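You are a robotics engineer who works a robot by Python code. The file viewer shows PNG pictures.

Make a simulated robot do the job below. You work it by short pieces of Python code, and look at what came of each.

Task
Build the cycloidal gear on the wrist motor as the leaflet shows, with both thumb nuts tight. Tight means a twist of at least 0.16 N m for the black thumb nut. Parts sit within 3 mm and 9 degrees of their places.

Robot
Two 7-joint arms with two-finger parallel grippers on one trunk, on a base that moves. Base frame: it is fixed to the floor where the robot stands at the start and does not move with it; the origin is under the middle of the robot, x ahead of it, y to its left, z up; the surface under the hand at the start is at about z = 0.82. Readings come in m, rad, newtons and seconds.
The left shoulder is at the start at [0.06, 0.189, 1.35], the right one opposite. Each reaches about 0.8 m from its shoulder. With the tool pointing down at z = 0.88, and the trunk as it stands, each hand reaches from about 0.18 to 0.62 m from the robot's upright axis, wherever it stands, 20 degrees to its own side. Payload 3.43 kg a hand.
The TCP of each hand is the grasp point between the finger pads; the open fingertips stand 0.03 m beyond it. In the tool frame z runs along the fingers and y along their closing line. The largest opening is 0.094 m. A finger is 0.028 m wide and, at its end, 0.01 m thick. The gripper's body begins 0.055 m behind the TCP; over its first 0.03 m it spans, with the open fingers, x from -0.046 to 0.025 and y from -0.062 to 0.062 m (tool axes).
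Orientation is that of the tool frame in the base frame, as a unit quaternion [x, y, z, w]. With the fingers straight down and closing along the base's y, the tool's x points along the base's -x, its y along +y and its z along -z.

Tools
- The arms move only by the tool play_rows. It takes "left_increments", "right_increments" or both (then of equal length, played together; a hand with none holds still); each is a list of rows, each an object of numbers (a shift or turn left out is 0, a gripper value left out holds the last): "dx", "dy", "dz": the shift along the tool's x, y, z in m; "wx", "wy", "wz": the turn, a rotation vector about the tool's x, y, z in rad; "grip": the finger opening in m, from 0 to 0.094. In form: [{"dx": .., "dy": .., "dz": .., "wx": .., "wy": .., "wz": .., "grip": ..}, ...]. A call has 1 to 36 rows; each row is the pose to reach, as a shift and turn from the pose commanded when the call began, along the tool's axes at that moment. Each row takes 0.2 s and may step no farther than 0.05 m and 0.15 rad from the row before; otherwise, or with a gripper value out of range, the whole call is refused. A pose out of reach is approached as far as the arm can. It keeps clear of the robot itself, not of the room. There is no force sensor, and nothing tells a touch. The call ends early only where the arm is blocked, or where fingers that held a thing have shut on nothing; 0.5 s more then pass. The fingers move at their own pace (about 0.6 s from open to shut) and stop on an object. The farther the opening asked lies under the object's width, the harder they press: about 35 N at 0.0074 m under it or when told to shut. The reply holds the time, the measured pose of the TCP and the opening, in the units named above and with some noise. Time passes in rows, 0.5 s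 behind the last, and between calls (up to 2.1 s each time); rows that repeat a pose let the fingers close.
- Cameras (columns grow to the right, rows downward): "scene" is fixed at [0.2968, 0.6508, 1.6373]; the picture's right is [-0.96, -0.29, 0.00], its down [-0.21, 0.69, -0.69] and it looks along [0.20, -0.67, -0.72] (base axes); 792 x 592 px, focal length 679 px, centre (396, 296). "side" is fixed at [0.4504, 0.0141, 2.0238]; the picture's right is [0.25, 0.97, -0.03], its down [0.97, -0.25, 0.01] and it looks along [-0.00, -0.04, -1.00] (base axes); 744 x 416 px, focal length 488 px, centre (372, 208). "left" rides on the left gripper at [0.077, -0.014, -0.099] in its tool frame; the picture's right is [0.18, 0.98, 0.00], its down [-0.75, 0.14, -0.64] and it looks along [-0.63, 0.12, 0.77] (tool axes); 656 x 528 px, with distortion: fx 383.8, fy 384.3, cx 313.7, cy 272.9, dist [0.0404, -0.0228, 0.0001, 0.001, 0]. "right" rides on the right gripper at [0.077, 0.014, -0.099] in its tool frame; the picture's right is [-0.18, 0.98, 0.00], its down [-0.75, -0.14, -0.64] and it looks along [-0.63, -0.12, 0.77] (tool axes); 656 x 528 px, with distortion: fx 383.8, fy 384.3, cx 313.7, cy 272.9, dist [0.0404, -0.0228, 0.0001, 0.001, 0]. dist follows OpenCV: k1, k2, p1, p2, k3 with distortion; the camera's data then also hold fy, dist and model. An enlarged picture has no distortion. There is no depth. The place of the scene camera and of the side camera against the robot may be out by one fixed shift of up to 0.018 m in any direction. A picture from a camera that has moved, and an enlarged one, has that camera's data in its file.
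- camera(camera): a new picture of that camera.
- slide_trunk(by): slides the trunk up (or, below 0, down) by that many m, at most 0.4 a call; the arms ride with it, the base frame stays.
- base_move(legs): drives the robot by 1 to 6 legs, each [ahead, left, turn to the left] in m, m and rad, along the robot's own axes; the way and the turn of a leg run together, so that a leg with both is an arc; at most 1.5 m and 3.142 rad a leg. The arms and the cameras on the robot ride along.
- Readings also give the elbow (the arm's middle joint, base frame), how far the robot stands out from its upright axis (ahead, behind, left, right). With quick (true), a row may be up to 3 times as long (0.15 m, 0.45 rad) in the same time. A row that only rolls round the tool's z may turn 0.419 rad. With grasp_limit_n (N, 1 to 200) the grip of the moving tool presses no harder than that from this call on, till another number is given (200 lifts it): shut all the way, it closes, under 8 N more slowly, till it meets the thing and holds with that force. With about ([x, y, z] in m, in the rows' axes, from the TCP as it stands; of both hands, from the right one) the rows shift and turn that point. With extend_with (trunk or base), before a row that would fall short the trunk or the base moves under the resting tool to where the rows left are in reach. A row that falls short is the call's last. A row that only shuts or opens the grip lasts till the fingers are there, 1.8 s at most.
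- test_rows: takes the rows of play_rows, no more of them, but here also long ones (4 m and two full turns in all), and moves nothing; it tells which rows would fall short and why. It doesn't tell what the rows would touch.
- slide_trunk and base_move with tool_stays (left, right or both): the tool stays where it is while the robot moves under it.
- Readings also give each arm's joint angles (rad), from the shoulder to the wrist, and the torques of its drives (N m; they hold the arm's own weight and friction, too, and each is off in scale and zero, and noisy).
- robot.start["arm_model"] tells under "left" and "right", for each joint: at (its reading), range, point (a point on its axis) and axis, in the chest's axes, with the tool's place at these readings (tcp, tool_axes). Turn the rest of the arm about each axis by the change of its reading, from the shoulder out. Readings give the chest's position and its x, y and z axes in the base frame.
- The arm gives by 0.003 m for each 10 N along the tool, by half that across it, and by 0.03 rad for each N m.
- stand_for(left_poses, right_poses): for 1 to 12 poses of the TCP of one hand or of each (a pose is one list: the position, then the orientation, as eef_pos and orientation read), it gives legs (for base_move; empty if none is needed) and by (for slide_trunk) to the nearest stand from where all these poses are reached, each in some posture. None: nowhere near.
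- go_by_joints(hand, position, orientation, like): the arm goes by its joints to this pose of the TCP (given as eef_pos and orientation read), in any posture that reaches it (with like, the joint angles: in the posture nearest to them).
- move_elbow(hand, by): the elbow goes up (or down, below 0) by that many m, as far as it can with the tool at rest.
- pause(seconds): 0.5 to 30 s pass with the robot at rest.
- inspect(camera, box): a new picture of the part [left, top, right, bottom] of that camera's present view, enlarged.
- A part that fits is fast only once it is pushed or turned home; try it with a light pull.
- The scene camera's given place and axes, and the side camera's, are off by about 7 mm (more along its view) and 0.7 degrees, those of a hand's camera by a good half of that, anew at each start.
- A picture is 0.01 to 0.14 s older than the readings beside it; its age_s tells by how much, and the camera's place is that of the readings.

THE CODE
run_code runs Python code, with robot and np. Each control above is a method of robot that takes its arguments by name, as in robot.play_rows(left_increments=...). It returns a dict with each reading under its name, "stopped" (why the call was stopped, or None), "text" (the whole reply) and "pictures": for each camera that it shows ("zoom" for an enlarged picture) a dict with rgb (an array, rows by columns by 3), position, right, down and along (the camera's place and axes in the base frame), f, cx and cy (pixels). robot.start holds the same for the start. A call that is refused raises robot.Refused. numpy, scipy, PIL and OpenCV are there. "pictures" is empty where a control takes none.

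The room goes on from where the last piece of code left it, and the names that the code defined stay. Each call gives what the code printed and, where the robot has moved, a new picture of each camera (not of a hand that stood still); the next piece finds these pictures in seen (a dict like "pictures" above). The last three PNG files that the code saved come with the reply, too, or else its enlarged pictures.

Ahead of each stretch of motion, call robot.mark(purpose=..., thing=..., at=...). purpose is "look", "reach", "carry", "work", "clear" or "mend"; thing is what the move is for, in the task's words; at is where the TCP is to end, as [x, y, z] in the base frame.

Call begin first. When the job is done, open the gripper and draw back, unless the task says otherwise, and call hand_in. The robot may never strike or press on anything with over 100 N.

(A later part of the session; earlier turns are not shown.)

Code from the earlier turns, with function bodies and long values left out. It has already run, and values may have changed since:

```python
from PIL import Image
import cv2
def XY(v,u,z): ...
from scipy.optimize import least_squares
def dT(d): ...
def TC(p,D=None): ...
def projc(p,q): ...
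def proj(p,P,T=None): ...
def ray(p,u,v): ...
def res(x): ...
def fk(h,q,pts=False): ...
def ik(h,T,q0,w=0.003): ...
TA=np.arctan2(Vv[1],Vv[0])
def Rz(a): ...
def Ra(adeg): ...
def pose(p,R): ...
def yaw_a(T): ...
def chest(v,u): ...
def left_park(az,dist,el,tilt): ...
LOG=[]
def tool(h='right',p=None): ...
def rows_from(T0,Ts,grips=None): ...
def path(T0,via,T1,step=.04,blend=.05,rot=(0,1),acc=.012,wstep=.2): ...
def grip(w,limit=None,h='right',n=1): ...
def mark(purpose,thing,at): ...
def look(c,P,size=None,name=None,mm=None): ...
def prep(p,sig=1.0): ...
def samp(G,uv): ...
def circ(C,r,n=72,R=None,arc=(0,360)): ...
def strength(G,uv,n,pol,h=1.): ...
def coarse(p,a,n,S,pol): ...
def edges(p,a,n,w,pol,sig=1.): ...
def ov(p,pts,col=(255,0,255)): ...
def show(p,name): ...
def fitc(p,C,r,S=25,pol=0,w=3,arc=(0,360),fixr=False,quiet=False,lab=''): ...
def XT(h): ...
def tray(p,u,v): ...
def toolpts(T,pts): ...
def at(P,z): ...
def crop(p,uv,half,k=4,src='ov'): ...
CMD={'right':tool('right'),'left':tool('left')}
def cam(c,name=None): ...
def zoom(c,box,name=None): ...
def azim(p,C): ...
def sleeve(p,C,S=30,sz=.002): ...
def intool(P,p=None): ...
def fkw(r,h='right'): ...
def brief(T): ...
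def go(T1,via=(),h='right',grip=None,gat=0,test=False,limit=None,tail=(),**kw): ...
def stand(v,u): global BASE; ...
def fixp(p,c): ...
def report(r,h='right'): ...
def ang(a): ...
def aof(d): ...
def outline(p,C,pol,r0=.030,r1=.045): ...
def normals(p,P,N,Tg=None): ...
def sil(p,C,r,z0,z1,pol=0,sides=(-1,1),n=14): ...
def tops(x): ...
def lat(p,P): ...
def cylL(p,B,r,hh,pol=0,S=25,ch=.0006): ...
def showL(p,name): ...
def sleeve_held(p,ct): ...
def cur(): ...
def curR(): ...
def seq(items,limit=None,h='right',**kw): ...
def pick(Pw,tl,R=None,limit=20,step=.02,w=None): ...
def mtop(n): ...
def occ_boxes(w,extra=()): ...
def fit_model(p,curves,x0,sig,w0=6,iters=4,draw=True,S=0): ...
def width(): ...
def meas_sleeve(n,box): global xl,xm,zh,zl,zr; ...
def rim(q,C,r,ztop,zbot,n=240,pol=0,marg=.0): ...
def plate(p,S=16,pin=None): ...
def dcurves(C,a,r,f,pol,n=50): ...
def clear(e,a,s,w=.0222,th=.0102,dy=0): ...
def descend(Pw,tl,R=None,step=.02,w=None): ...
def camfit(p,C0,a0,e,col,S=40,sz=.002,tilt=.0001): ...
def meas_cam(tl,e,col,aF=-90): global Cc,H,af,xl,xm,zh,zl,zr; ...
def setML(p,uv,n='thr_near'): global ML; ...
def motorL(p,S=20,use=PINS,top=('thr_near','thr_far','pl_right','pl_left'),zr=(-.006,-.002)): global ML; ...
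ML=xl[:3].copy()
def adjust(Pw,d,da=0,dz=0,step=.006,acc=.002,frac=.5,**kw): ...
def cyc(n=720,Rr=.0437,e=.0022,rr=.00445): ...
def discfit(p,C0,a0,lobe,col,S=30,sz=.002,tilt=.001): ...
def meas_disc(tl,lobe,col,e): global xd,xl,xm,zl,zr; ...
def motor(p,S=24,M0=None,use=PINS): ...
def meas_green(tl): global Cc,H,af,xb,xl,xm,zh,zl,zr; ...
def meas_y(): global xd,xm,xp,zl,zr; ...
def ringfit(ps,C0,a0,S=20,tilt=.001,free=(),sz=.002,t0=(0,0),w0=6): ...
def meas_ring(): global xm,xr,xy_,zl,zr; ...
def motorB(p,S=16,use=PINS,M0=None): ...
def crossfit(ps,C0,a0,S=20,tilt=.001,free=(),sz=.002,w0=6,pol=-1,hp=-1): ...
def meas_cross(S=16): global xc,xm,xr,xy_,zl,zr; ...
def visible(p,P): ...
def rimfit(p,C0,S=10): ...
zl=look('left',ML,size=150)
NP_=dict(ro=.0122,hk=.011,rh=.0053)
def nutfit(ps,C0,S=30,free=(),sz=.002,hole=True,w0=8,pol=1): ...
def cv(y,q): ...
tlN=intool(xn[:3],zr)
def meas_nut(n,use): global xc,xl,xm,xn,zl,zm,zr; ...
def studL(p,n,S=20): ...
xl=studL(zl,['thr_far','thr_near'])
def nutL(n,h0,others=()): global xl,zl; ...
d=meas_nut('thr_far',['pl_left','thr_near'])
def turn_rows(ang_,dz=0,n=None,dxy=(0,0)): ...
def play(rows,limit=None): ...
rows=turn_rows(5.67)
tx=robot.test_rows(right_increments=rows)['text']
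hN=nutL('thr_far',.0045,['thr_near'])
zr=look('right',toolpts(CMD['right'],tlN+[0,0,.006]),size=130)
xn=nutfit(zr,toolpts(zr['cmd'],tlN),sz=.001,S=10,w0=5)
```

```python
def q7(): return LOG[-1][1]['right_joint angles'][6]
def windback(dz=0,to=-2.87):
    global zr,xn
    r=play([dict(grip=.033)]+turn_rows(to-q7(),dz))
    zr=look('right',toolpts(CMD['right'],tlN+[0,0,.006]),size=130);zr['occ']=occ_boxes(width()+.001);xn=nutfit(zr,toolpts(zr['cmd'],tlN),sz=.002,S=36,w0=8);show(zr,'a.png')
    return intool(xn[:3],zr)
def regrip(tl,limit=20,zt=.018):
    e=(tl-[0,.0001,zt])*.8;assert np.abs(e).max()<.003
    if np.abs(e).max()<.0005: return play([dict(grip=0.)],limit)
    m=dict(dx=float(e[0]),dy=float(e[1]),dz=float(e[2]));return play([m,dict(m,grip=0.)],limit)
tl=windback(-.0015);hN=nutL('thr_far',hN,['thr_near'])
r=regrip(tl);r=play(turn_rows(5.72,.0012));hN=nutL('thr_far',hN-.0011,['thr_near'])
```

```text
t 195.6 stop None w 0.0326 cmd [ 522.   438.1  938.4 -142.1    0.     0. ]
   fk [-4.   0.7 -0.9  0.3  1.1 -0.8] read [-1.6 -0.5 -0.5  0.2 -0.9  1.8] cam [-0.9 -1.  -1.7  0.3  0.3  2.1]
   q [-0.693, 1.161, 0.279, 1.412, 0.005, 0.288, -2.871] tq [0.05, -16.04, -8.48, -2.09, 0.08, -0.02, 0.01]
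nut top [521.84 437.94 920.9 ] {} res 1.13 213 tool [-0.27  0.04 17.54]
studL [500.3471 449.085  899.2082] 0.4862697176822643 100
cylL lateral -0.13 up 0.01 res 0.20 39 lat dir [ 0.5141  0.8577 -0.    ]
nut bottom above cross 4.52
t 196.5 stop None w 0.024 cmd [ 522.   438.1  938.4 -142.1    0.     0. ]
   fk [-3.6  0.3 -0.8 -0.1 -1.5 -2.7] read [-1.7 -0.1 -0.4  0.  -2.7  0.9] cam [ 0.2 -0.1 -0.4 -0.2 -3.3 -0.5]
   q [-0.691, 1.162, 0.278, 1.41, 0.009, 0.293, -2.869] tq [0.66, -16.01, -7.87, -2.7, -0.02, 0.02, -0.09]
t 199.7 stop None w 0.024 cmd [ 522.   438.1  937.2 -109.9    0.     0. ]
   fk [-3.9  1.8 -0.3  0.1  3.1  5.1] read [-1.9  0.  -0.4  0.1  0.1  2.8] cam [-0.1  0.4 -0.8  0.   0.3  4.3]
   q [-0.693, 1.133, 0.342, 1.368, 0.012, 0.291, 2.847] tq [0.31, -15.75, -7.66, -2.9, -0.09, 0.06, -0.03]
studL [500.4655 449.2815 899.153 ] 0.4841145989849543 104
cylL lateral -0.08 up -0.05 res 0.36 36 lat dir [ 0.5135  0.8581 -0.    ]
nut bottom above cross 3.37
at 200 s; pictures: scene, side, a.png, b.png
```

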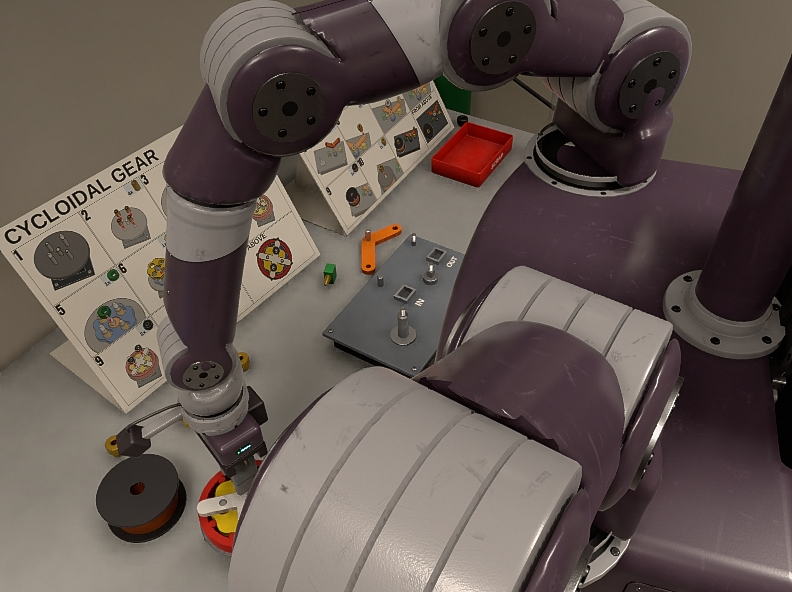

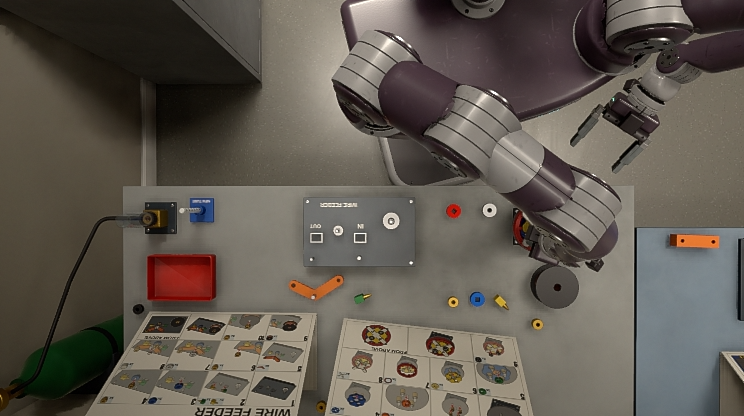

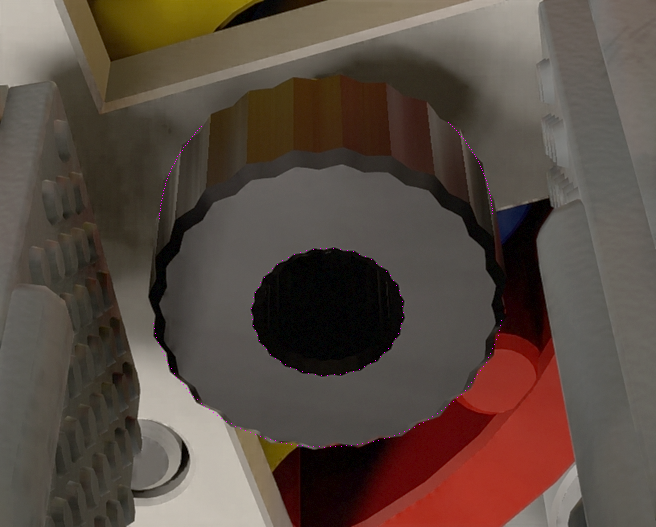

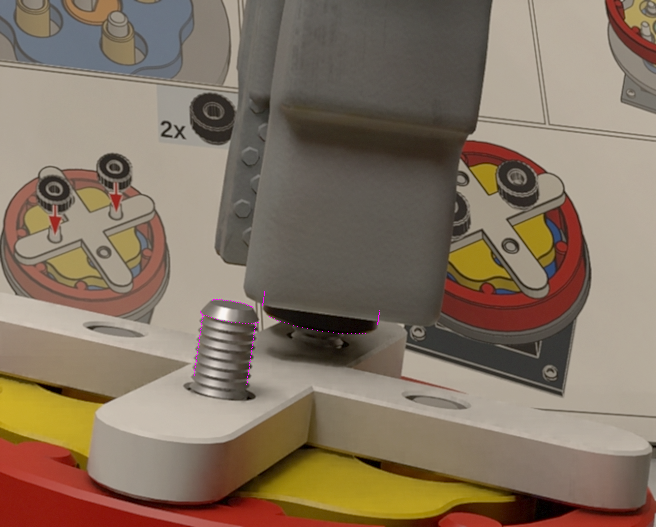

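```python
for i in range(2):
    tl=windback();r=regrip(tl);r=play(turn_rows(5.72,.0012));hN=nutL('thr_far',hN-.0011,['thr_near'])
    if abs(r['right_joint torques'][6])>.2 or r['stopped']: break
```

```text
t 203.8 stop None w 0.0329 cmd [ 522.   438.1  937.2 -142.3    0.     0. ]
   fk [-4.4  0.  -1.7  0.4 -3.1 -0.2] read [-1.9 -1.1 -1.9  0.4 -3.6  2.7] cam [-0.4 -0.6 -1.6  0.4 -4.5  2.1]
   q [-0.691, 1.107, 0.407, 1.319, 0.017, 0.309, -2.882] tq [0.84, -15.0, -8.51, -2.87, 0.01, 0.06, -0.16]
nut top [522.33 438.12 920.02] {} res 1.27 210 tool [ 0.28  0.25 17.22]
t 205.1 stop None w 0.0241 cmd [ 522.3  438.2  937.9 -142.3    0.     0. ]
   fk [-3.9  0.9 -1.2  0.2  1.9  3.4] read [-1.7 -1.4 -2.3  0.3  0.   0. ] cam [-0.6 -1.2 -1.1  0.3  0.   3.7]
   q [-0.691, 1.103, 0.408, 1.321, 0.012, 0.304, -2.875] tq [0.25, -15.54, -8.37, -2.47, -0.17, 0.11, -0.12]
t 208.3 stop None w 0.0242 cmd [ 522.3  438.2  936.7 -110.     0.     0. ]
   fk [-5.   0.2 -1.9  0.  -3.9  0.5] read [-2.  -0.9 -1.3 -0.1 -4.   4.5] cam [-1.  -0.1 -0.9  0.  -4.4  5. ]
   q [-0.691, 1.093, 0.443, 1.29, 0.021, 0.316, 2.84] tq [0.63, -16.18, -9.66, -3.82, -0.04, -0.08, -0.12]
studL [500.436  449.3136 899.1617] 0.5377541868302302 103
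cylL lateral -0.16 up -2.28 res 0.44 30 lat dir [ 0.5133  0.8582 -0.    ]
nut bottom above cross -0.01
t 211.9 stop None w 0.033 cmd [ 522.3  438.2  936.7 -142.9    0.     0. ]
   fk [-3.3  1.5  0.1  0.2  0.6 -4.1] read [-2.2 -1.4 -0.2  0.2 -1.9 -5.3] cam [-1.3 -0.4 -2.1  0.1 -3.9 -4. ]
   q [-0.693, 1.072, 0.483, 1.253, 0.0, 0.335, -2.85] tq [0.18, -14.92, -8.73, -3.16, 0.14, 0.12, -0.05]
nut top [522.32 438.27 918.85] {} res 1.18 202 tool [ 0.16 -0.09 17.81]
t 213.2 stop None w 0.0242 cmd [ 522.3  438.2  936.7 -142.9    0.     0. ]
   fk [-4.1  0.3 -0.6  0.2 -1.3 -1.5] read [-2.2 -1.4 -0.1  0.2 -1.8 -0.9] cam [-1.2 -0.1 -1.   0.1 -3.1  0.8]
   q [-0.691, 1.07, 0.487, 1.257, 0.01, 0.328, -2.861] tq [0.34, -15.21, -8.27, -3.17, -0.04, 0.13, -0.12]
t 216.5 stop None w 0.0242 cmd [ 522.3  438.2  935.5 -110.6    0.     0. ]
   fk [-4.4  0.4 -0.7  0.1 -2.5 -0.8] read [-0.3 -0.8 -1.1  0.  -2.8  0.2] cam [-0.7  0.1 -0.9  0.1 -3.7  2. ]
   q [-0.691, 1.066, 0.503, 1.243, 0.014, 0.33, 2.855] tq [0.33, -15.57, -8.47, -2.9, -0.13, -0.08, -0.04]
studL [500.4349 449.2932 899.1916] 0.5623034153438902 104
cylL lateral -0.44 up -0.60 res 0.37 28 lat dir [ 0.5133  0.8582 -0.    ]
nut bottom above cross -1.71
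at 216 s; pictures: scene, side, a.png, b.png
```

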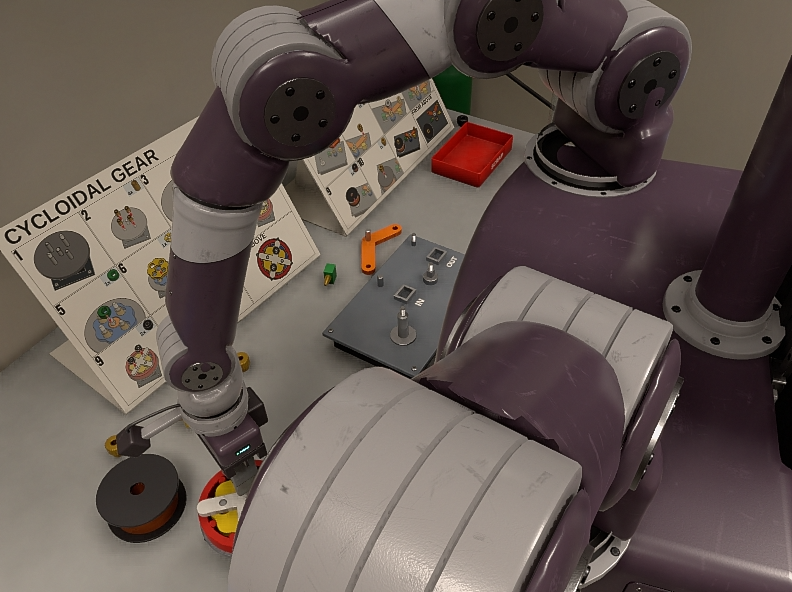

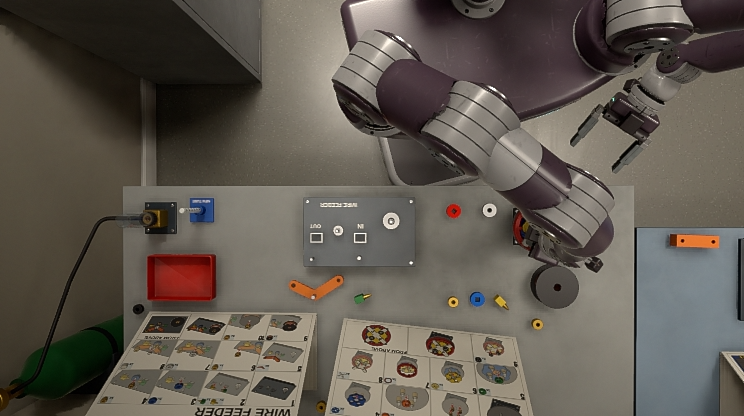

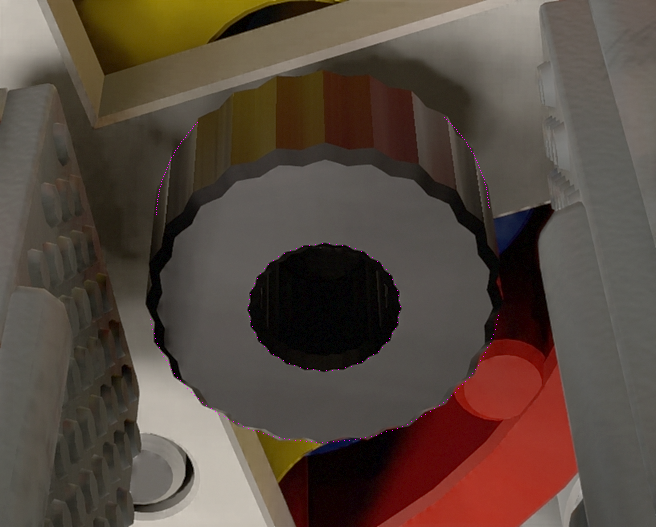

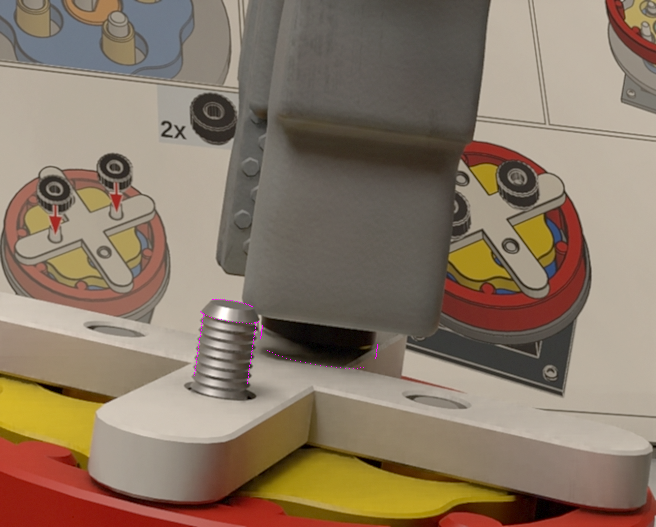

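```python
tq=[l[1]['right_joint torques'][6] for l in LOG];print('zero',np.mean(tq),np.std(tq));TQ0=np.mean(tq)
def knurl():
    z=look('right',toolpts(CMD['right'],tlN+[0,0,.006]),size=130);z['occ']=occ_boxes(width()+.001);x=nutfit(z,toolpts(z['cmd'],tlN),sz=.001,S=12,w0=6)
    P,N=circ(x[:3],NP_['rh'],360);a,n=normals(z,P,N);e,ok,m=edges(z,a,n,6,1);o=np.sum((e-a)*n,1);th=np.radians(np.arange(360)-yaw_a(z['cmd']))
    c=np.sum((o*np.exp(24j*th))[ok]);print('   knurl phase in tool %.2f deg (mod 15) amp %.2f'%(np.degrees(np.angle(c))/24%15,2*abs(c)/ok.sum()));return z
tl=windback();r=regrip(tl,limit=15);knurl()
r=play(turn_rows(3.6,.0008));knurl()
while abs(r['right_joint torques'][6]-TQ0)<.14 and q7()<2.5:
    r=play(turn_rows(min(.7,2.87-q7()),.00014));knurl()
zl=look('left',tops(np.r_[ML,0])['thr_far']);showL(zl,'b.png')
```

```text
zero -0.03741176470588235 0.05865458090884032
t 220.0 stop None w 0.033 cmd [ 522.3  438.2  935.5 -142.6    0.     0. ]
   fk [-4.8  0.2 -1.2  0.2 -4.5 -0.4] read [-0.5 -1.3 -1.6  0.2 -5.3  1.8] cam [-0.4 -1.8 -1.5  0.2 -5.8  2.1]
   q [-0.691, 1.054, 0.534, 1.218, 0.019, 0.337, -2.876] tq [0.11, -16.07, -7.86, -2.71, -0.1, 0.01, -0.02]
nut top [522.49 438.18 917.48] {} res 1.15 212 tool [ 0.25  0.2  17.99]
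t 220.9 stop None w 0.0244 cmd [ 522.3  438.2  935.5 -142.6    0.     0. ]
   fk [-4.2  0.7 -0.6  0.1 -0.7  1.7] read [-0.4 -1.1 -1.4  0.1 -2.7  0.9] cam [-1.9 -0.8 -1.6  0.  -2.2  3.1]
   q [-0.691, 1.052, 0.534, 1.22, 0.014, 0.333, -2.869] tq [1.16, -15.06, -8.27, -3.4, -0.09, 0.09, -0.04]
nut top [522.47 438.31 917.58] {} res 0.95 187 tool [ 0.24  0.07 17.89]
   knurl phase in tool 7.70 deg (mod 15) amp 0.94
t 223.2 stop None w 0.0243 cmd [522.3 438.2 934.7  11.1   0.    0. ]
   fk [-4.   0.9 -0.6  0.2  2.4 -2.7] read [-1.3 -0.9 -1.9  0.2  0.   0. ] cam [-2.1 -1.  -2.2  0.3  0.7 -2.1]
   q [-0.695, 1.054, 0.539, 1.208, -0.003, 0.34, 0.749] tq [-0.21, -15.92, -8.75, -3.0, 0.29, -0.18, -0.01]
nut top [521.54 437.99 916.87] {} res 1.32 184 tool [ 0.77  0.01 17.79]
   knurl phase in tool 0.75 deg (mod 15) amp 0.33
t 224.0 stop None w 0.0245 cmd [522.3 438.2 934.5 -29.    0.    0. ]
   fk [-3.4 -0.4 -0.8  0.2 -2.4 -3. ] read [-2.5 -1.1 -0.3  0.3 -2.2 -1.7] cam [-0.4 -0.9 -1.3  0.3 -3.  -2.2]
   q [-0.689, 1.056, 0.538, 1.208, 0.009, 0.342, 1.433] tq [-0.5, -16.03, -8.38, -3.2, 0.09, 0.11, 0.12]
nut top [521.62 438.55 916.59] {} res 1.35 169 tool [ 0.73  0.08 17.94]
   knurl phase in tool 8.31 deg (mod 15) amp 0.91
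at 224 s; pictures: scene, right, side, a.png, b.png
```

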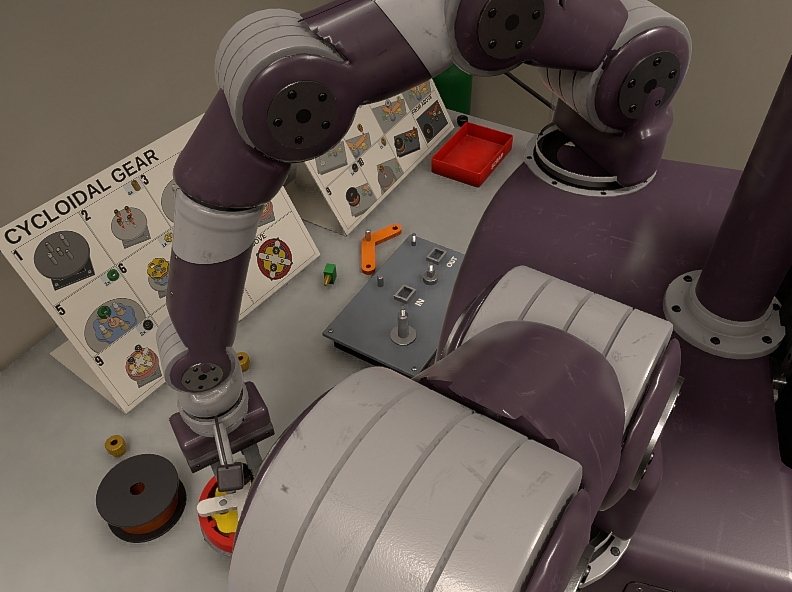

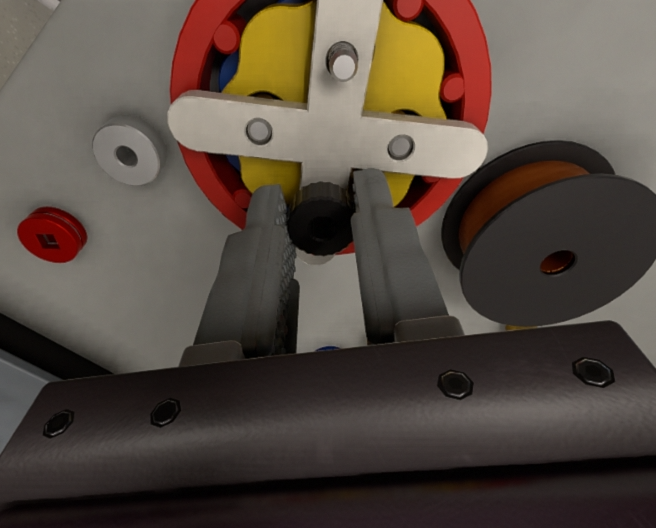

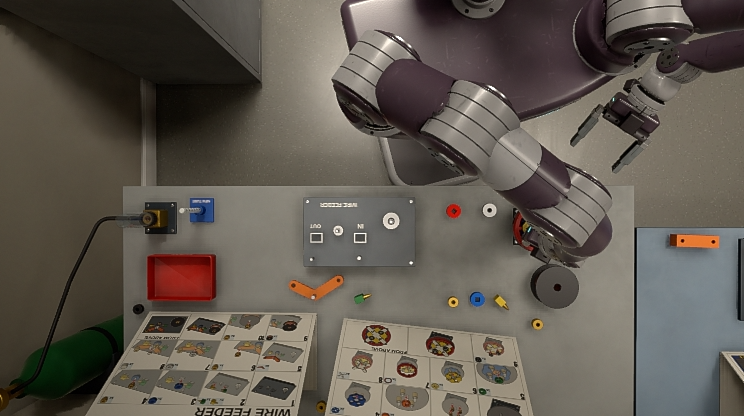

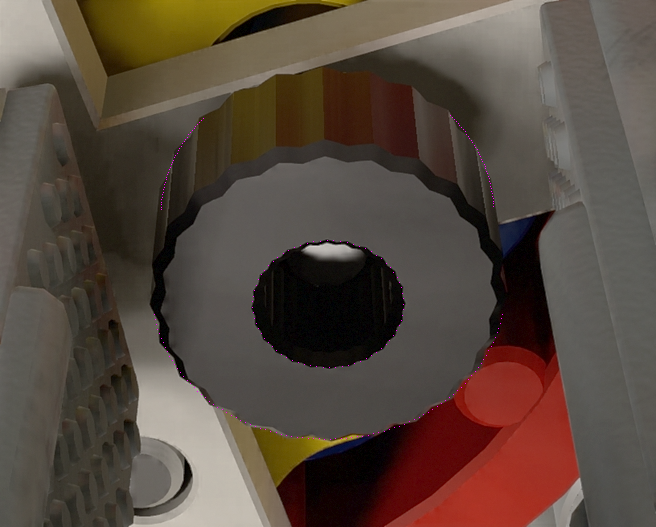

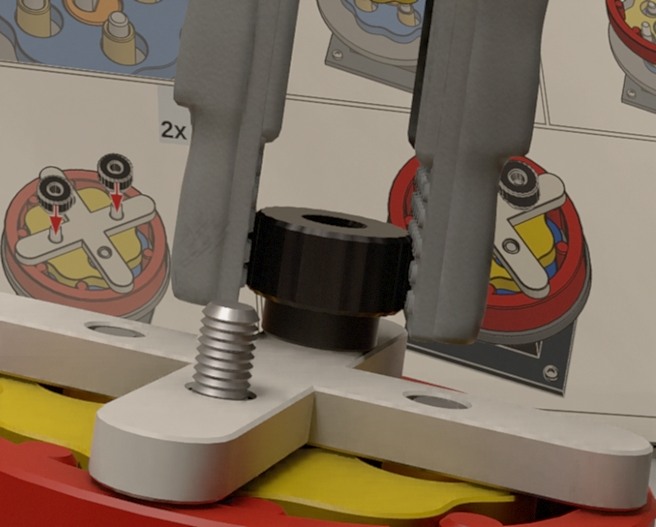

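```python
z0=knurl()
r=play(turn_rows(.5,.0001,n=3));z1=knurl()
def bright(z): return (255*(z['rgb']/255.)**.45).astype(np.uint8)
Image.fromarray(np.hstack([bright(z0),bright(z1)])).save('a.png')
zl=look('left',tops(np.r_[ML,0])['thr_far']);showL(zl,'b.png')
```

```text
nut top [521.67 438.52 916.5 ] {} res 1.37 173 tool [ 0.67  0.08 18.02]
   knurl phase in tool 8.54 deg (mod 15) amp 1.04
t 225.2 stop None w 0.0244 cmd [522.3 438.2 934.4 -57.6   0.    0. ]
   fk [-4.6 -0.2 -0.8  0.  -4.7  1.5] read [-3.  -1.1  0.   0.  -5.6  2.2] cam [-1.7 -1.2 -1.7  0.  -4.7  4. ]
   q [-0.689, 1.054, 0.541, 1.21, 0.023, 0.337, 1.922] tq [0.76, -15.46, -8.04, -2.97, 0.08, -0.1, -0.02]
nut top [521.94 438.67 916.73] {} res 1.32 204 tool [ 0.51  0.03 17.7 ]
   knurl phase in tool 9.09 deg (mod 15) amp 0.67
at 225 s; pictures: scene, right, side, a.png, b.png
```

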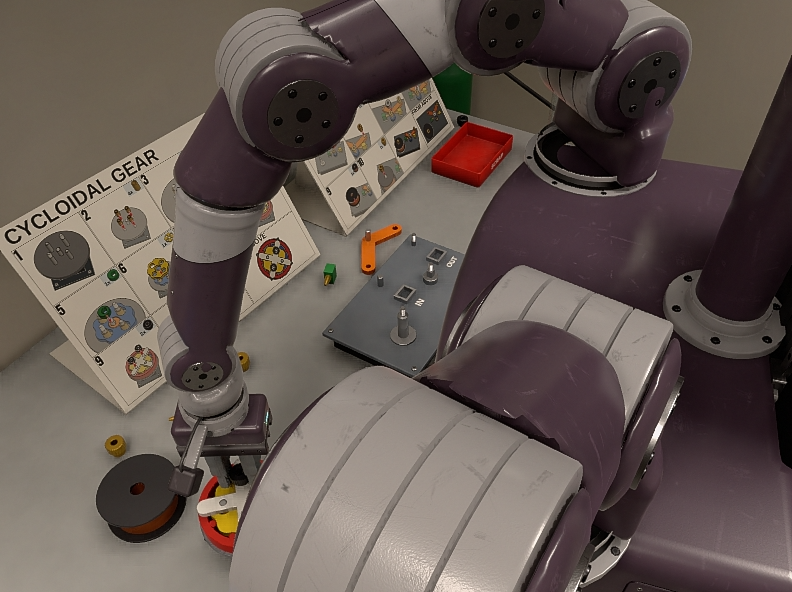

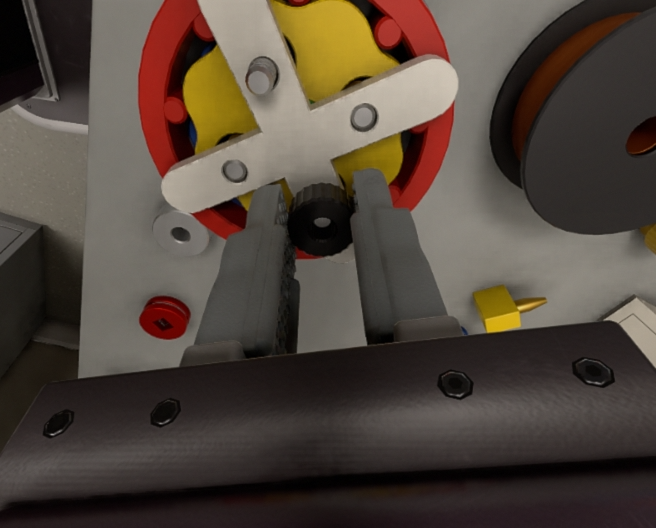

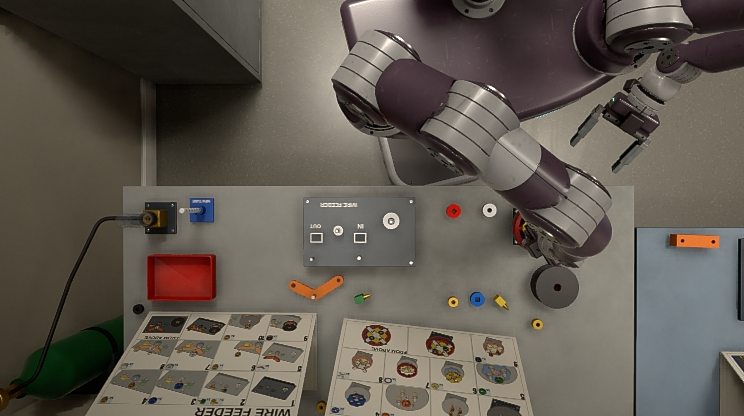

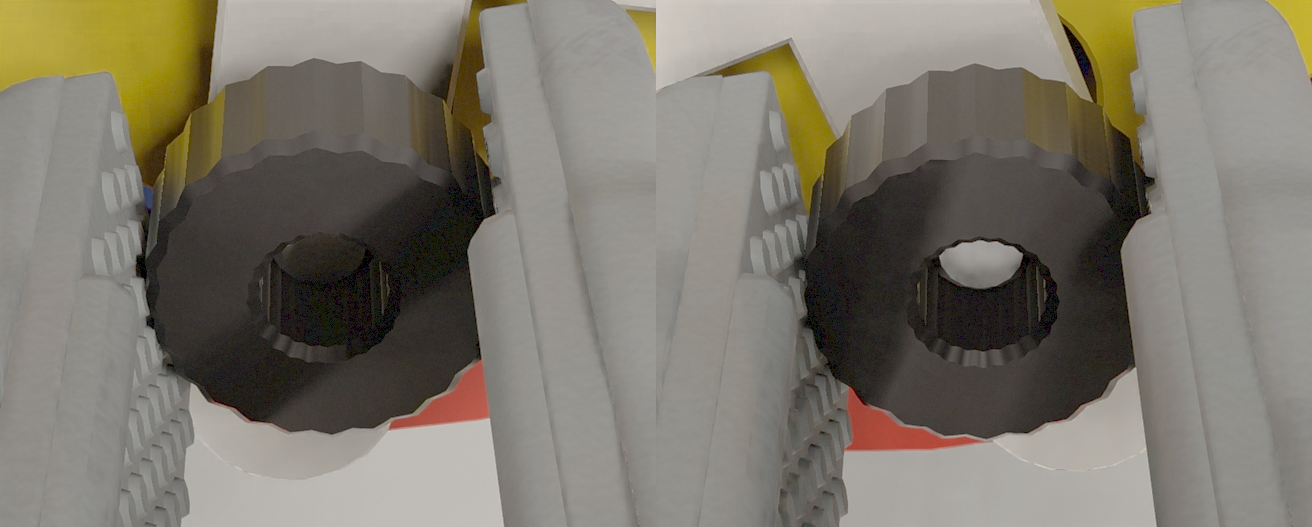

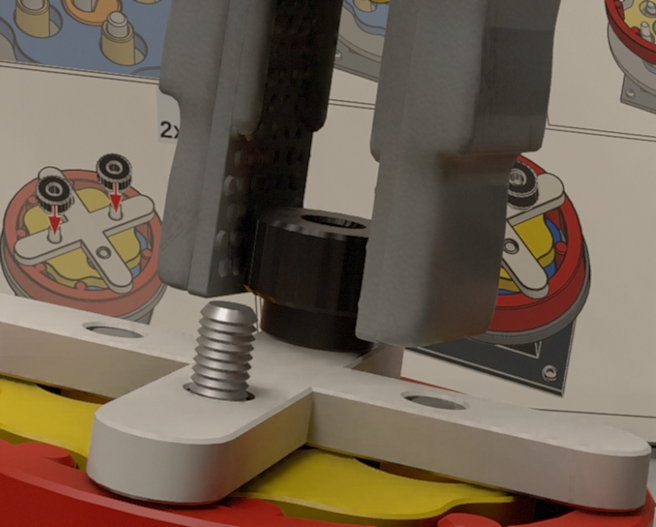

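```python
z0=z1
r=play(turn_rows(2.9-q7(),.0002,n=4));z1=knurl()
Image.fromarray(np.hstack([bright(z0),bright(z1)])).save('a.png')
zl=look('left',tops(np.r_[ML,0])['thr_far']);showL(zl,'b.png')
```

```text
t 226.5 stop None w 0.0244 cmd [ 522.3  438.2  934.2 -113.6    0.     0. ]
   fk [-4.2  0.2 -0.1  0.3  0.   2.3] read [-2.2 -0.2 -0.1  0.4 -2.6  3. ] cam [-1.4 -0.5 -0.9  0.3 -0.6  4.4]
   q [-0.693, 1.052, 0.538, 1.216, 0.012, 0.332, 2.908] tq [0.98, -15.26, -8.59, -3.52, 0.24, 0.04, 0.04]
nut top [522.5  438.41 916.91] {} res 1.09 187 tool [ 0.26  0.14 17.32]
   knurl phase in tool 3.80 deg (mod 15) amp 0.87
at 226 s; pictures: scene, right, side, a.png, b.png
```

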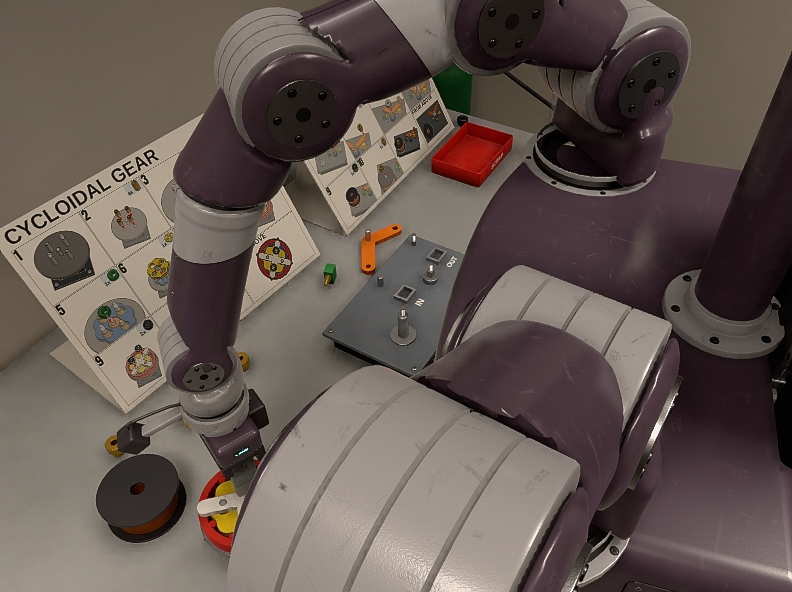

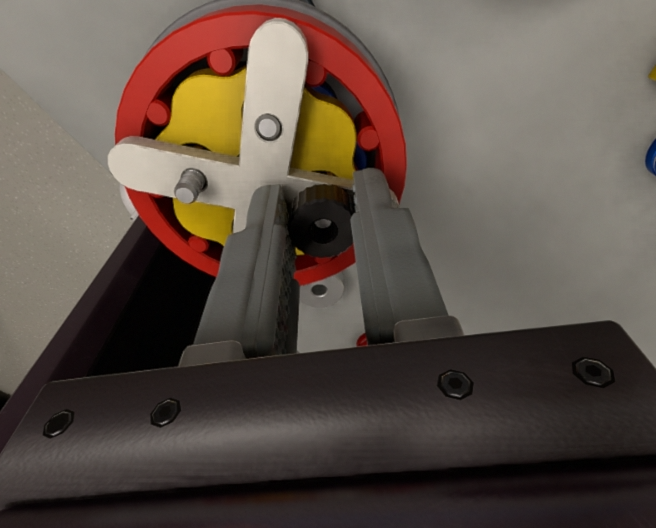

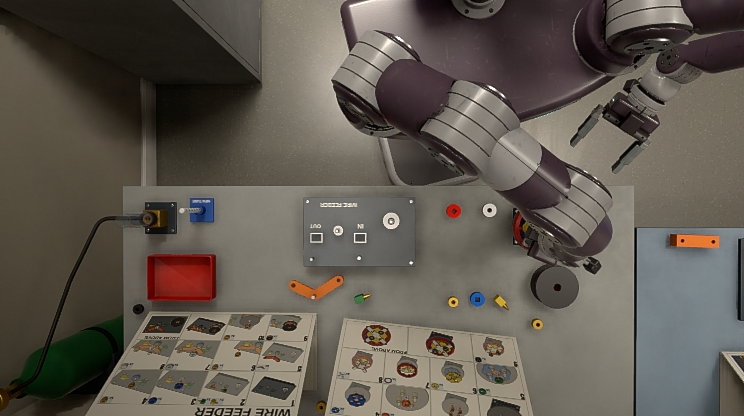

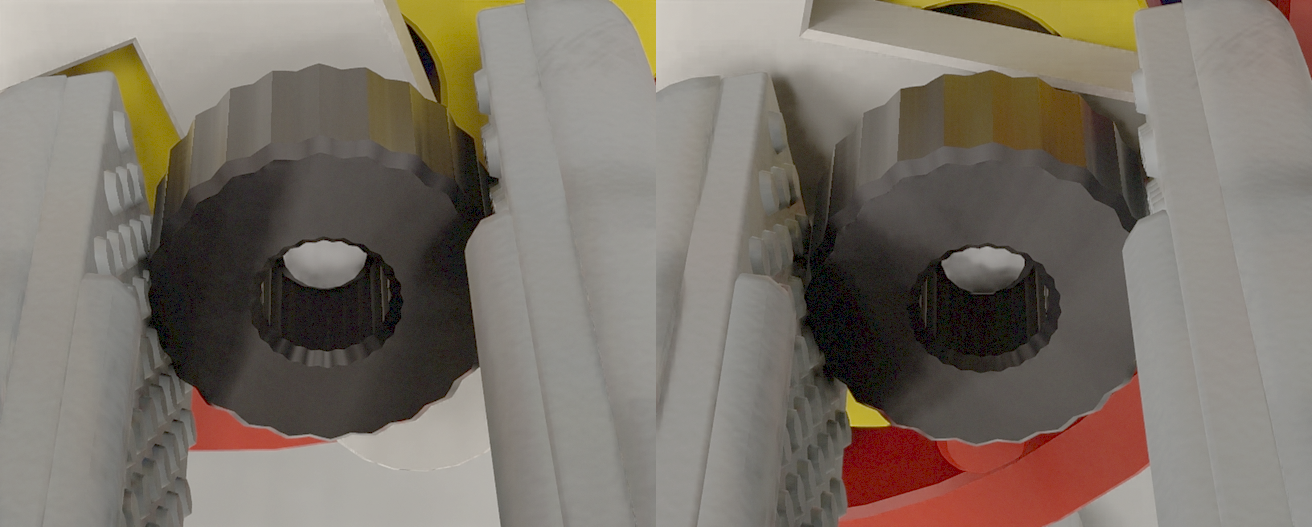

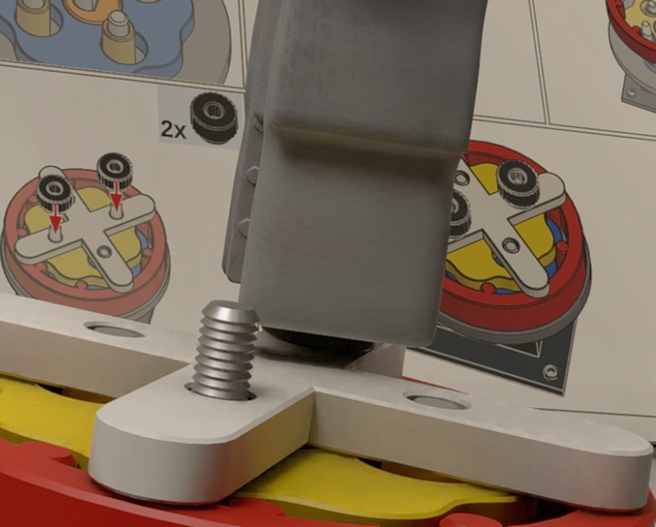

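```python
def knurl(show_=None):
    z=look('right',toolpts(CMD['right'],tlN+[0,0,.006]),size=130);z['occ']=occ_boxes(width()+.001);x=nutfit(z,toolpts(z['cmd'],tlN),sz=.001,S=12,w0=6);az=azim(z,x[:3]);tot=0;out=[]
    for C,arc in((x[:3]-[0,0,.0008],(az-52.5,az+52.5)),(x[:3]-[0,0,NP_['hk']],(az+135,az+225))):
        n_=int(arc[1]-arc[0])*2;P,N=circ(C,NP_['ro'],n_,arc=arc);a,n=normals(z,P,N);e,ok,m=edges(z,a,n,9,0);o=np.sum((e-a)*n,1);th=np.linspace(arc[0],arc[1],n_,endpoint=False)-np.degrees(TA);ok&=visible(z,P)
        s=np.linspace(-1,1,n_);A=np.c_[np.cos(np.radians(24*th)),np.sin(np.radians(24*th)),s*0+1,s,s*s][ok]
        c=least_squares(lambda c:A@c-o[ok],np.zeros(5),loss='cauchy',f_scale=.7).x;out.append((round(np.degrees(np.arctan2(c[1],c[0]))/24%15,2),round(np.hypot(c[0],c[1]),1)))
    print('   knurl world phase (deg mod 15, amp)',[tuple(map(float,o)) for o in out],'tool yaw %.2f'%yaw_a(z['cmd']));return z
knurl()
tl=windback(to=1.0);knurl();r=regrip(tl,limit=35);z0=knurl();l0=look('left',tops(np.r_[ML,0])['thr_far'])
r=play(turn_rows(.11,n=2));z1=knurl();l1=look('left',tops(np.r_[ML,0])['thr_far'])
Image.fromarray(np.hstack([bright(z0),bright(z1)])).save('a.png');Image.fromarray(np.hstack([bright(l0)[::-1,::-1],bright(l1)[::-1,::-1]])).save('b.png')
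```

```text
nut top [522.48 438.38 916.86] {} res 1.08 182 tool [ 0.22  0.13 17.36]
   knurl world phase (deg mod 15, amp) [(9.77, 2.1), (9.77, 2.2)] tool yaw -113.29
t 228.4 stop None w 0.0331 cmd [522.3 438.2 934.2  -4.3   0.    0. ]
   fk [-3.2 -0.2 -0.5  0.2  1.  -0.7] read [-1.4 -1.9 -2.9  0.3  0.   0. ] cam [-0.9  0.  -0.7  0.3 -1.  -0.5]
   q [-0.691, 1.052, 0.545, 1.204, 0.005, 0.339, 1.007] tq [0.33, -15.2, -7.83, -3.02, -0.06, 0.06, -0.06]
nut top [521.4  437.77 915.52] {} res 1.51 202 tool [ 0.84 -0.45 18.7 ]
nut top [521.27 437.78 916.23] {} res 1.18 133 tool [ 0.97 -0.45 17.99]
   knurl world phase (deg mod 15, amp) [(10.26, 1.9), (9.97, 2.4)] tool yaw -4.04
t 229.0 stop None w 0.0235 cmd [521.6 437.8 933.7  -4.3   0.    0. ]
   fk [-3.1  0.4  0.   0.1  1.4 -0.9] read [-1.2 -1.3 -0.6  0.1  2.   0.2] cam [-0.3  1.2 -0.3  0.1 -1.8  1.4]
   q [-0.693, 1.052, 0.545, 1.204, 0.003, 0.339, 1.012] tq [-0.67, -16.02, -8.74, -2.91, -0.01, -0.13, -0.04]
nut top [521.51 437.81 915.88] {} res 1.37 152 tool [ 0.05  0.01 17.78]
   knurl world phase (deg mod 15, amp) [(9.48, 1.9), (9.71, 2.3)] tool yaw -4.19
t 230.0 stop None w 0.0233 cmd [521.6 437.8 933.7 -10.6   0.    0. ]
   fk [-3.5  0.1  0.   0.2 -4.9  0.1] read [-1.  -1.3 -0.6  0.2 -8.1  1.7] cam [-0.3  0.5 -0.7  0.2 -5.8  1.4]
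   q [-0.689, 1.066, 0.515, 1.227, 0.021, 0.335, 1.1] tq [0.42, -14.04, -6.66, -3.03, 0.3, 0.05, 0.09]
nut top [521.3  437.72 915.83] {} res 1.51 127 tool [ 0.15 -0.11 17.83]
   knurl world phase (deg mod 15, amp) [(9.73, 1.9), (9.05, 2.5)] tool yaw -10.42
at 230 s; pictures: scene, right, side, a.png, b.png
```

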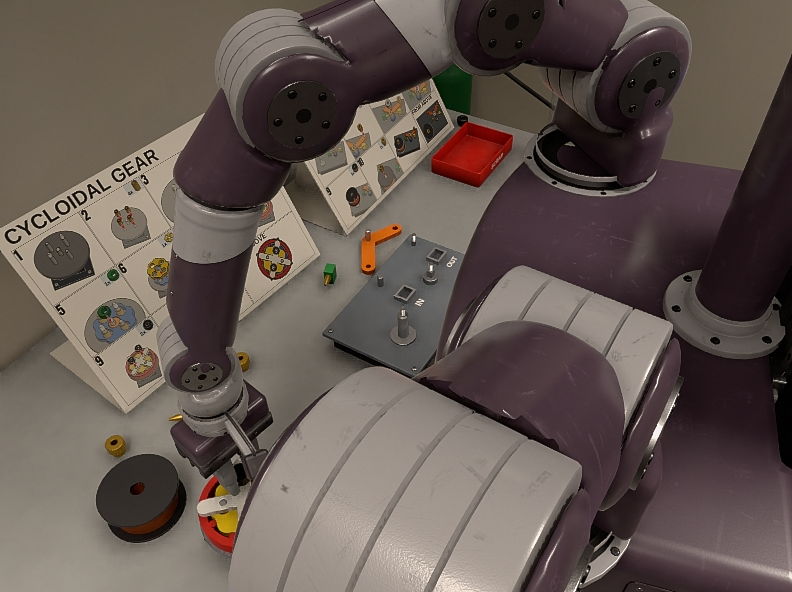

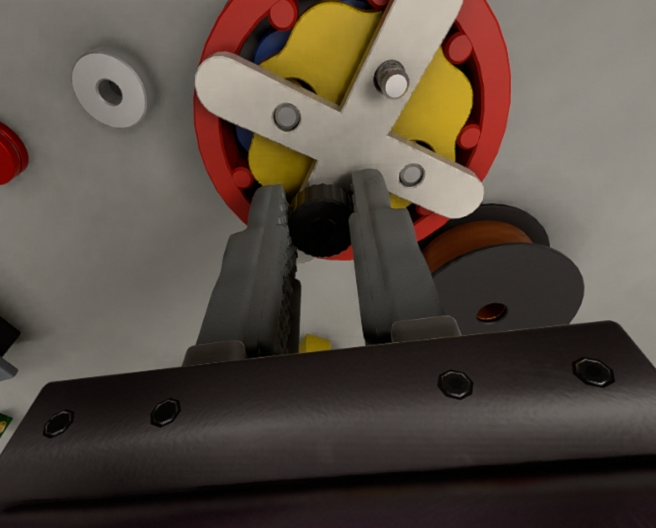

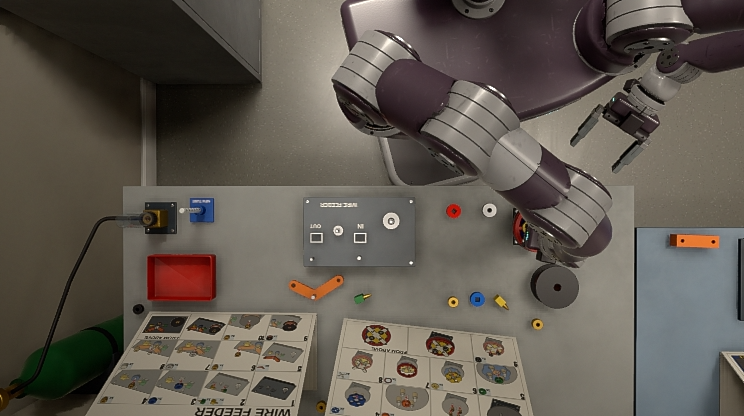

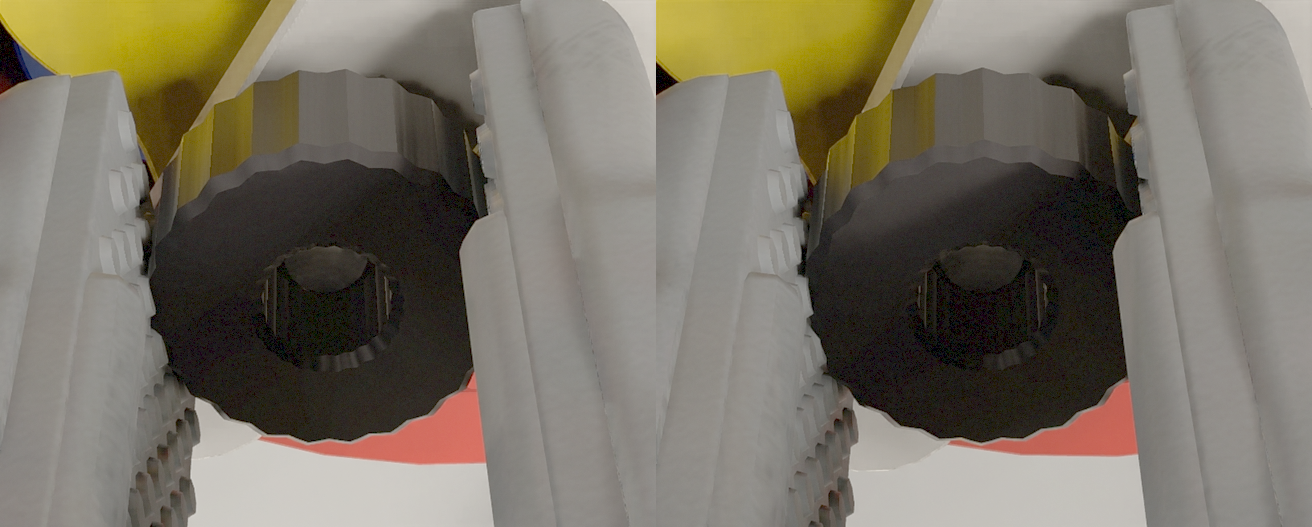

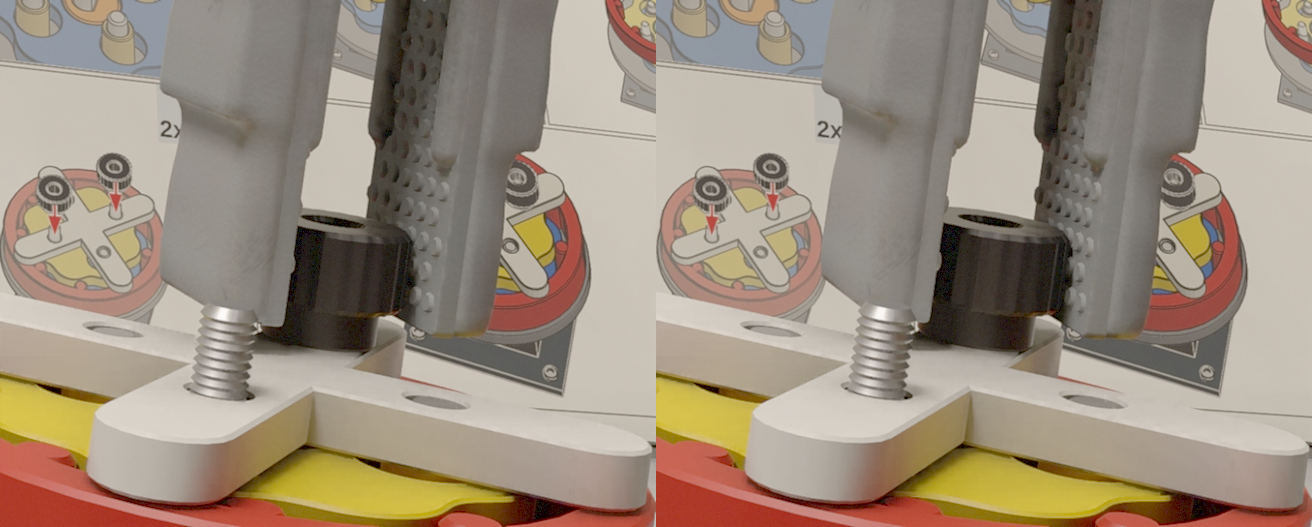

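```python
def reg(a,b,box):
    x0,y0,x1,y1=box;A=cv2.cvtColor(a['rgb'].astype(np.uint8),cv2.COLOR_RGB2GRAY).astype(np.float32);B=cv2.cvtColor(b['rgb'].astype(np.uint8),cv2.COLOR_RGB2GRAY).astype(np.float32)
    s,_=cv2.phaseCorrelate(A[y0:y1,x0:x1],B[y0:y1,x0:x1],cv2.createHanningWindow((x1-x0,y1-y0),cv2.CV_32F));return np.array(s)-[b['cx']-a['cx'],b['cy']-a['cy']]
print(reg(z0,z1,(50,110,140,330)),reg(z0,z1,(480,120,620,330)))
def nut_tool():
    z=look('right',toolpts(CMD['right'],tlN+[0,0,.006]),size=130);z['occ']=occ_boxes(width()+.001);x=nutfit(z,toolpts(z['cmd'],tlN),sz=.003,S=40,w0=8);return z,intool(x[:3],z)
r=play([dict(dz=-.002),dict(dz=-.004),dict(dz=-.006)]);z2_,t2=nut_tool();l2=look('left',tops(np.r_[ML,0])['thr_far'])
print('nut shift px',reg(z1,z2_,(200,60,440,460)))
Image.fromarray(np.hstack([bright(z1),bright(z2_)])).save('a.png');Image.fromarray(np.hstack([bright(l1)[::-1,::-1],bright(l2)[::-1,::-1]])).save('b.png')
```

```text
[2.1812 0.1546] [-2.9373  0.4391]
t 230.7 stop None w 0.0233 cmd [521.6 437.8 939.7 -10.6   0.    0. ]
   fk [-5.3  0.8 -6.3  0.1 -5.5 -0.4] read [-1.  -1.4 -6.6  0.1 -8.1  1.7] cam [-0.4  0.5 -6.6  0.  -6.3  1.3]
   q [-0.691, 1.059, 0.518, 1.237, 0.021, 0.328, 1.103] tq [1.01, -19.41, -10.17, -2.75, 0.08, 0.83, 0.02]
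nut top [521.71 437.71 921.33] {} res 1.66 154 tool [-0.26 -0.04 18.33]
nut shift px [0.2321 0.3396]
at 231 s; pictures: scene, side, a.png, b.png
```

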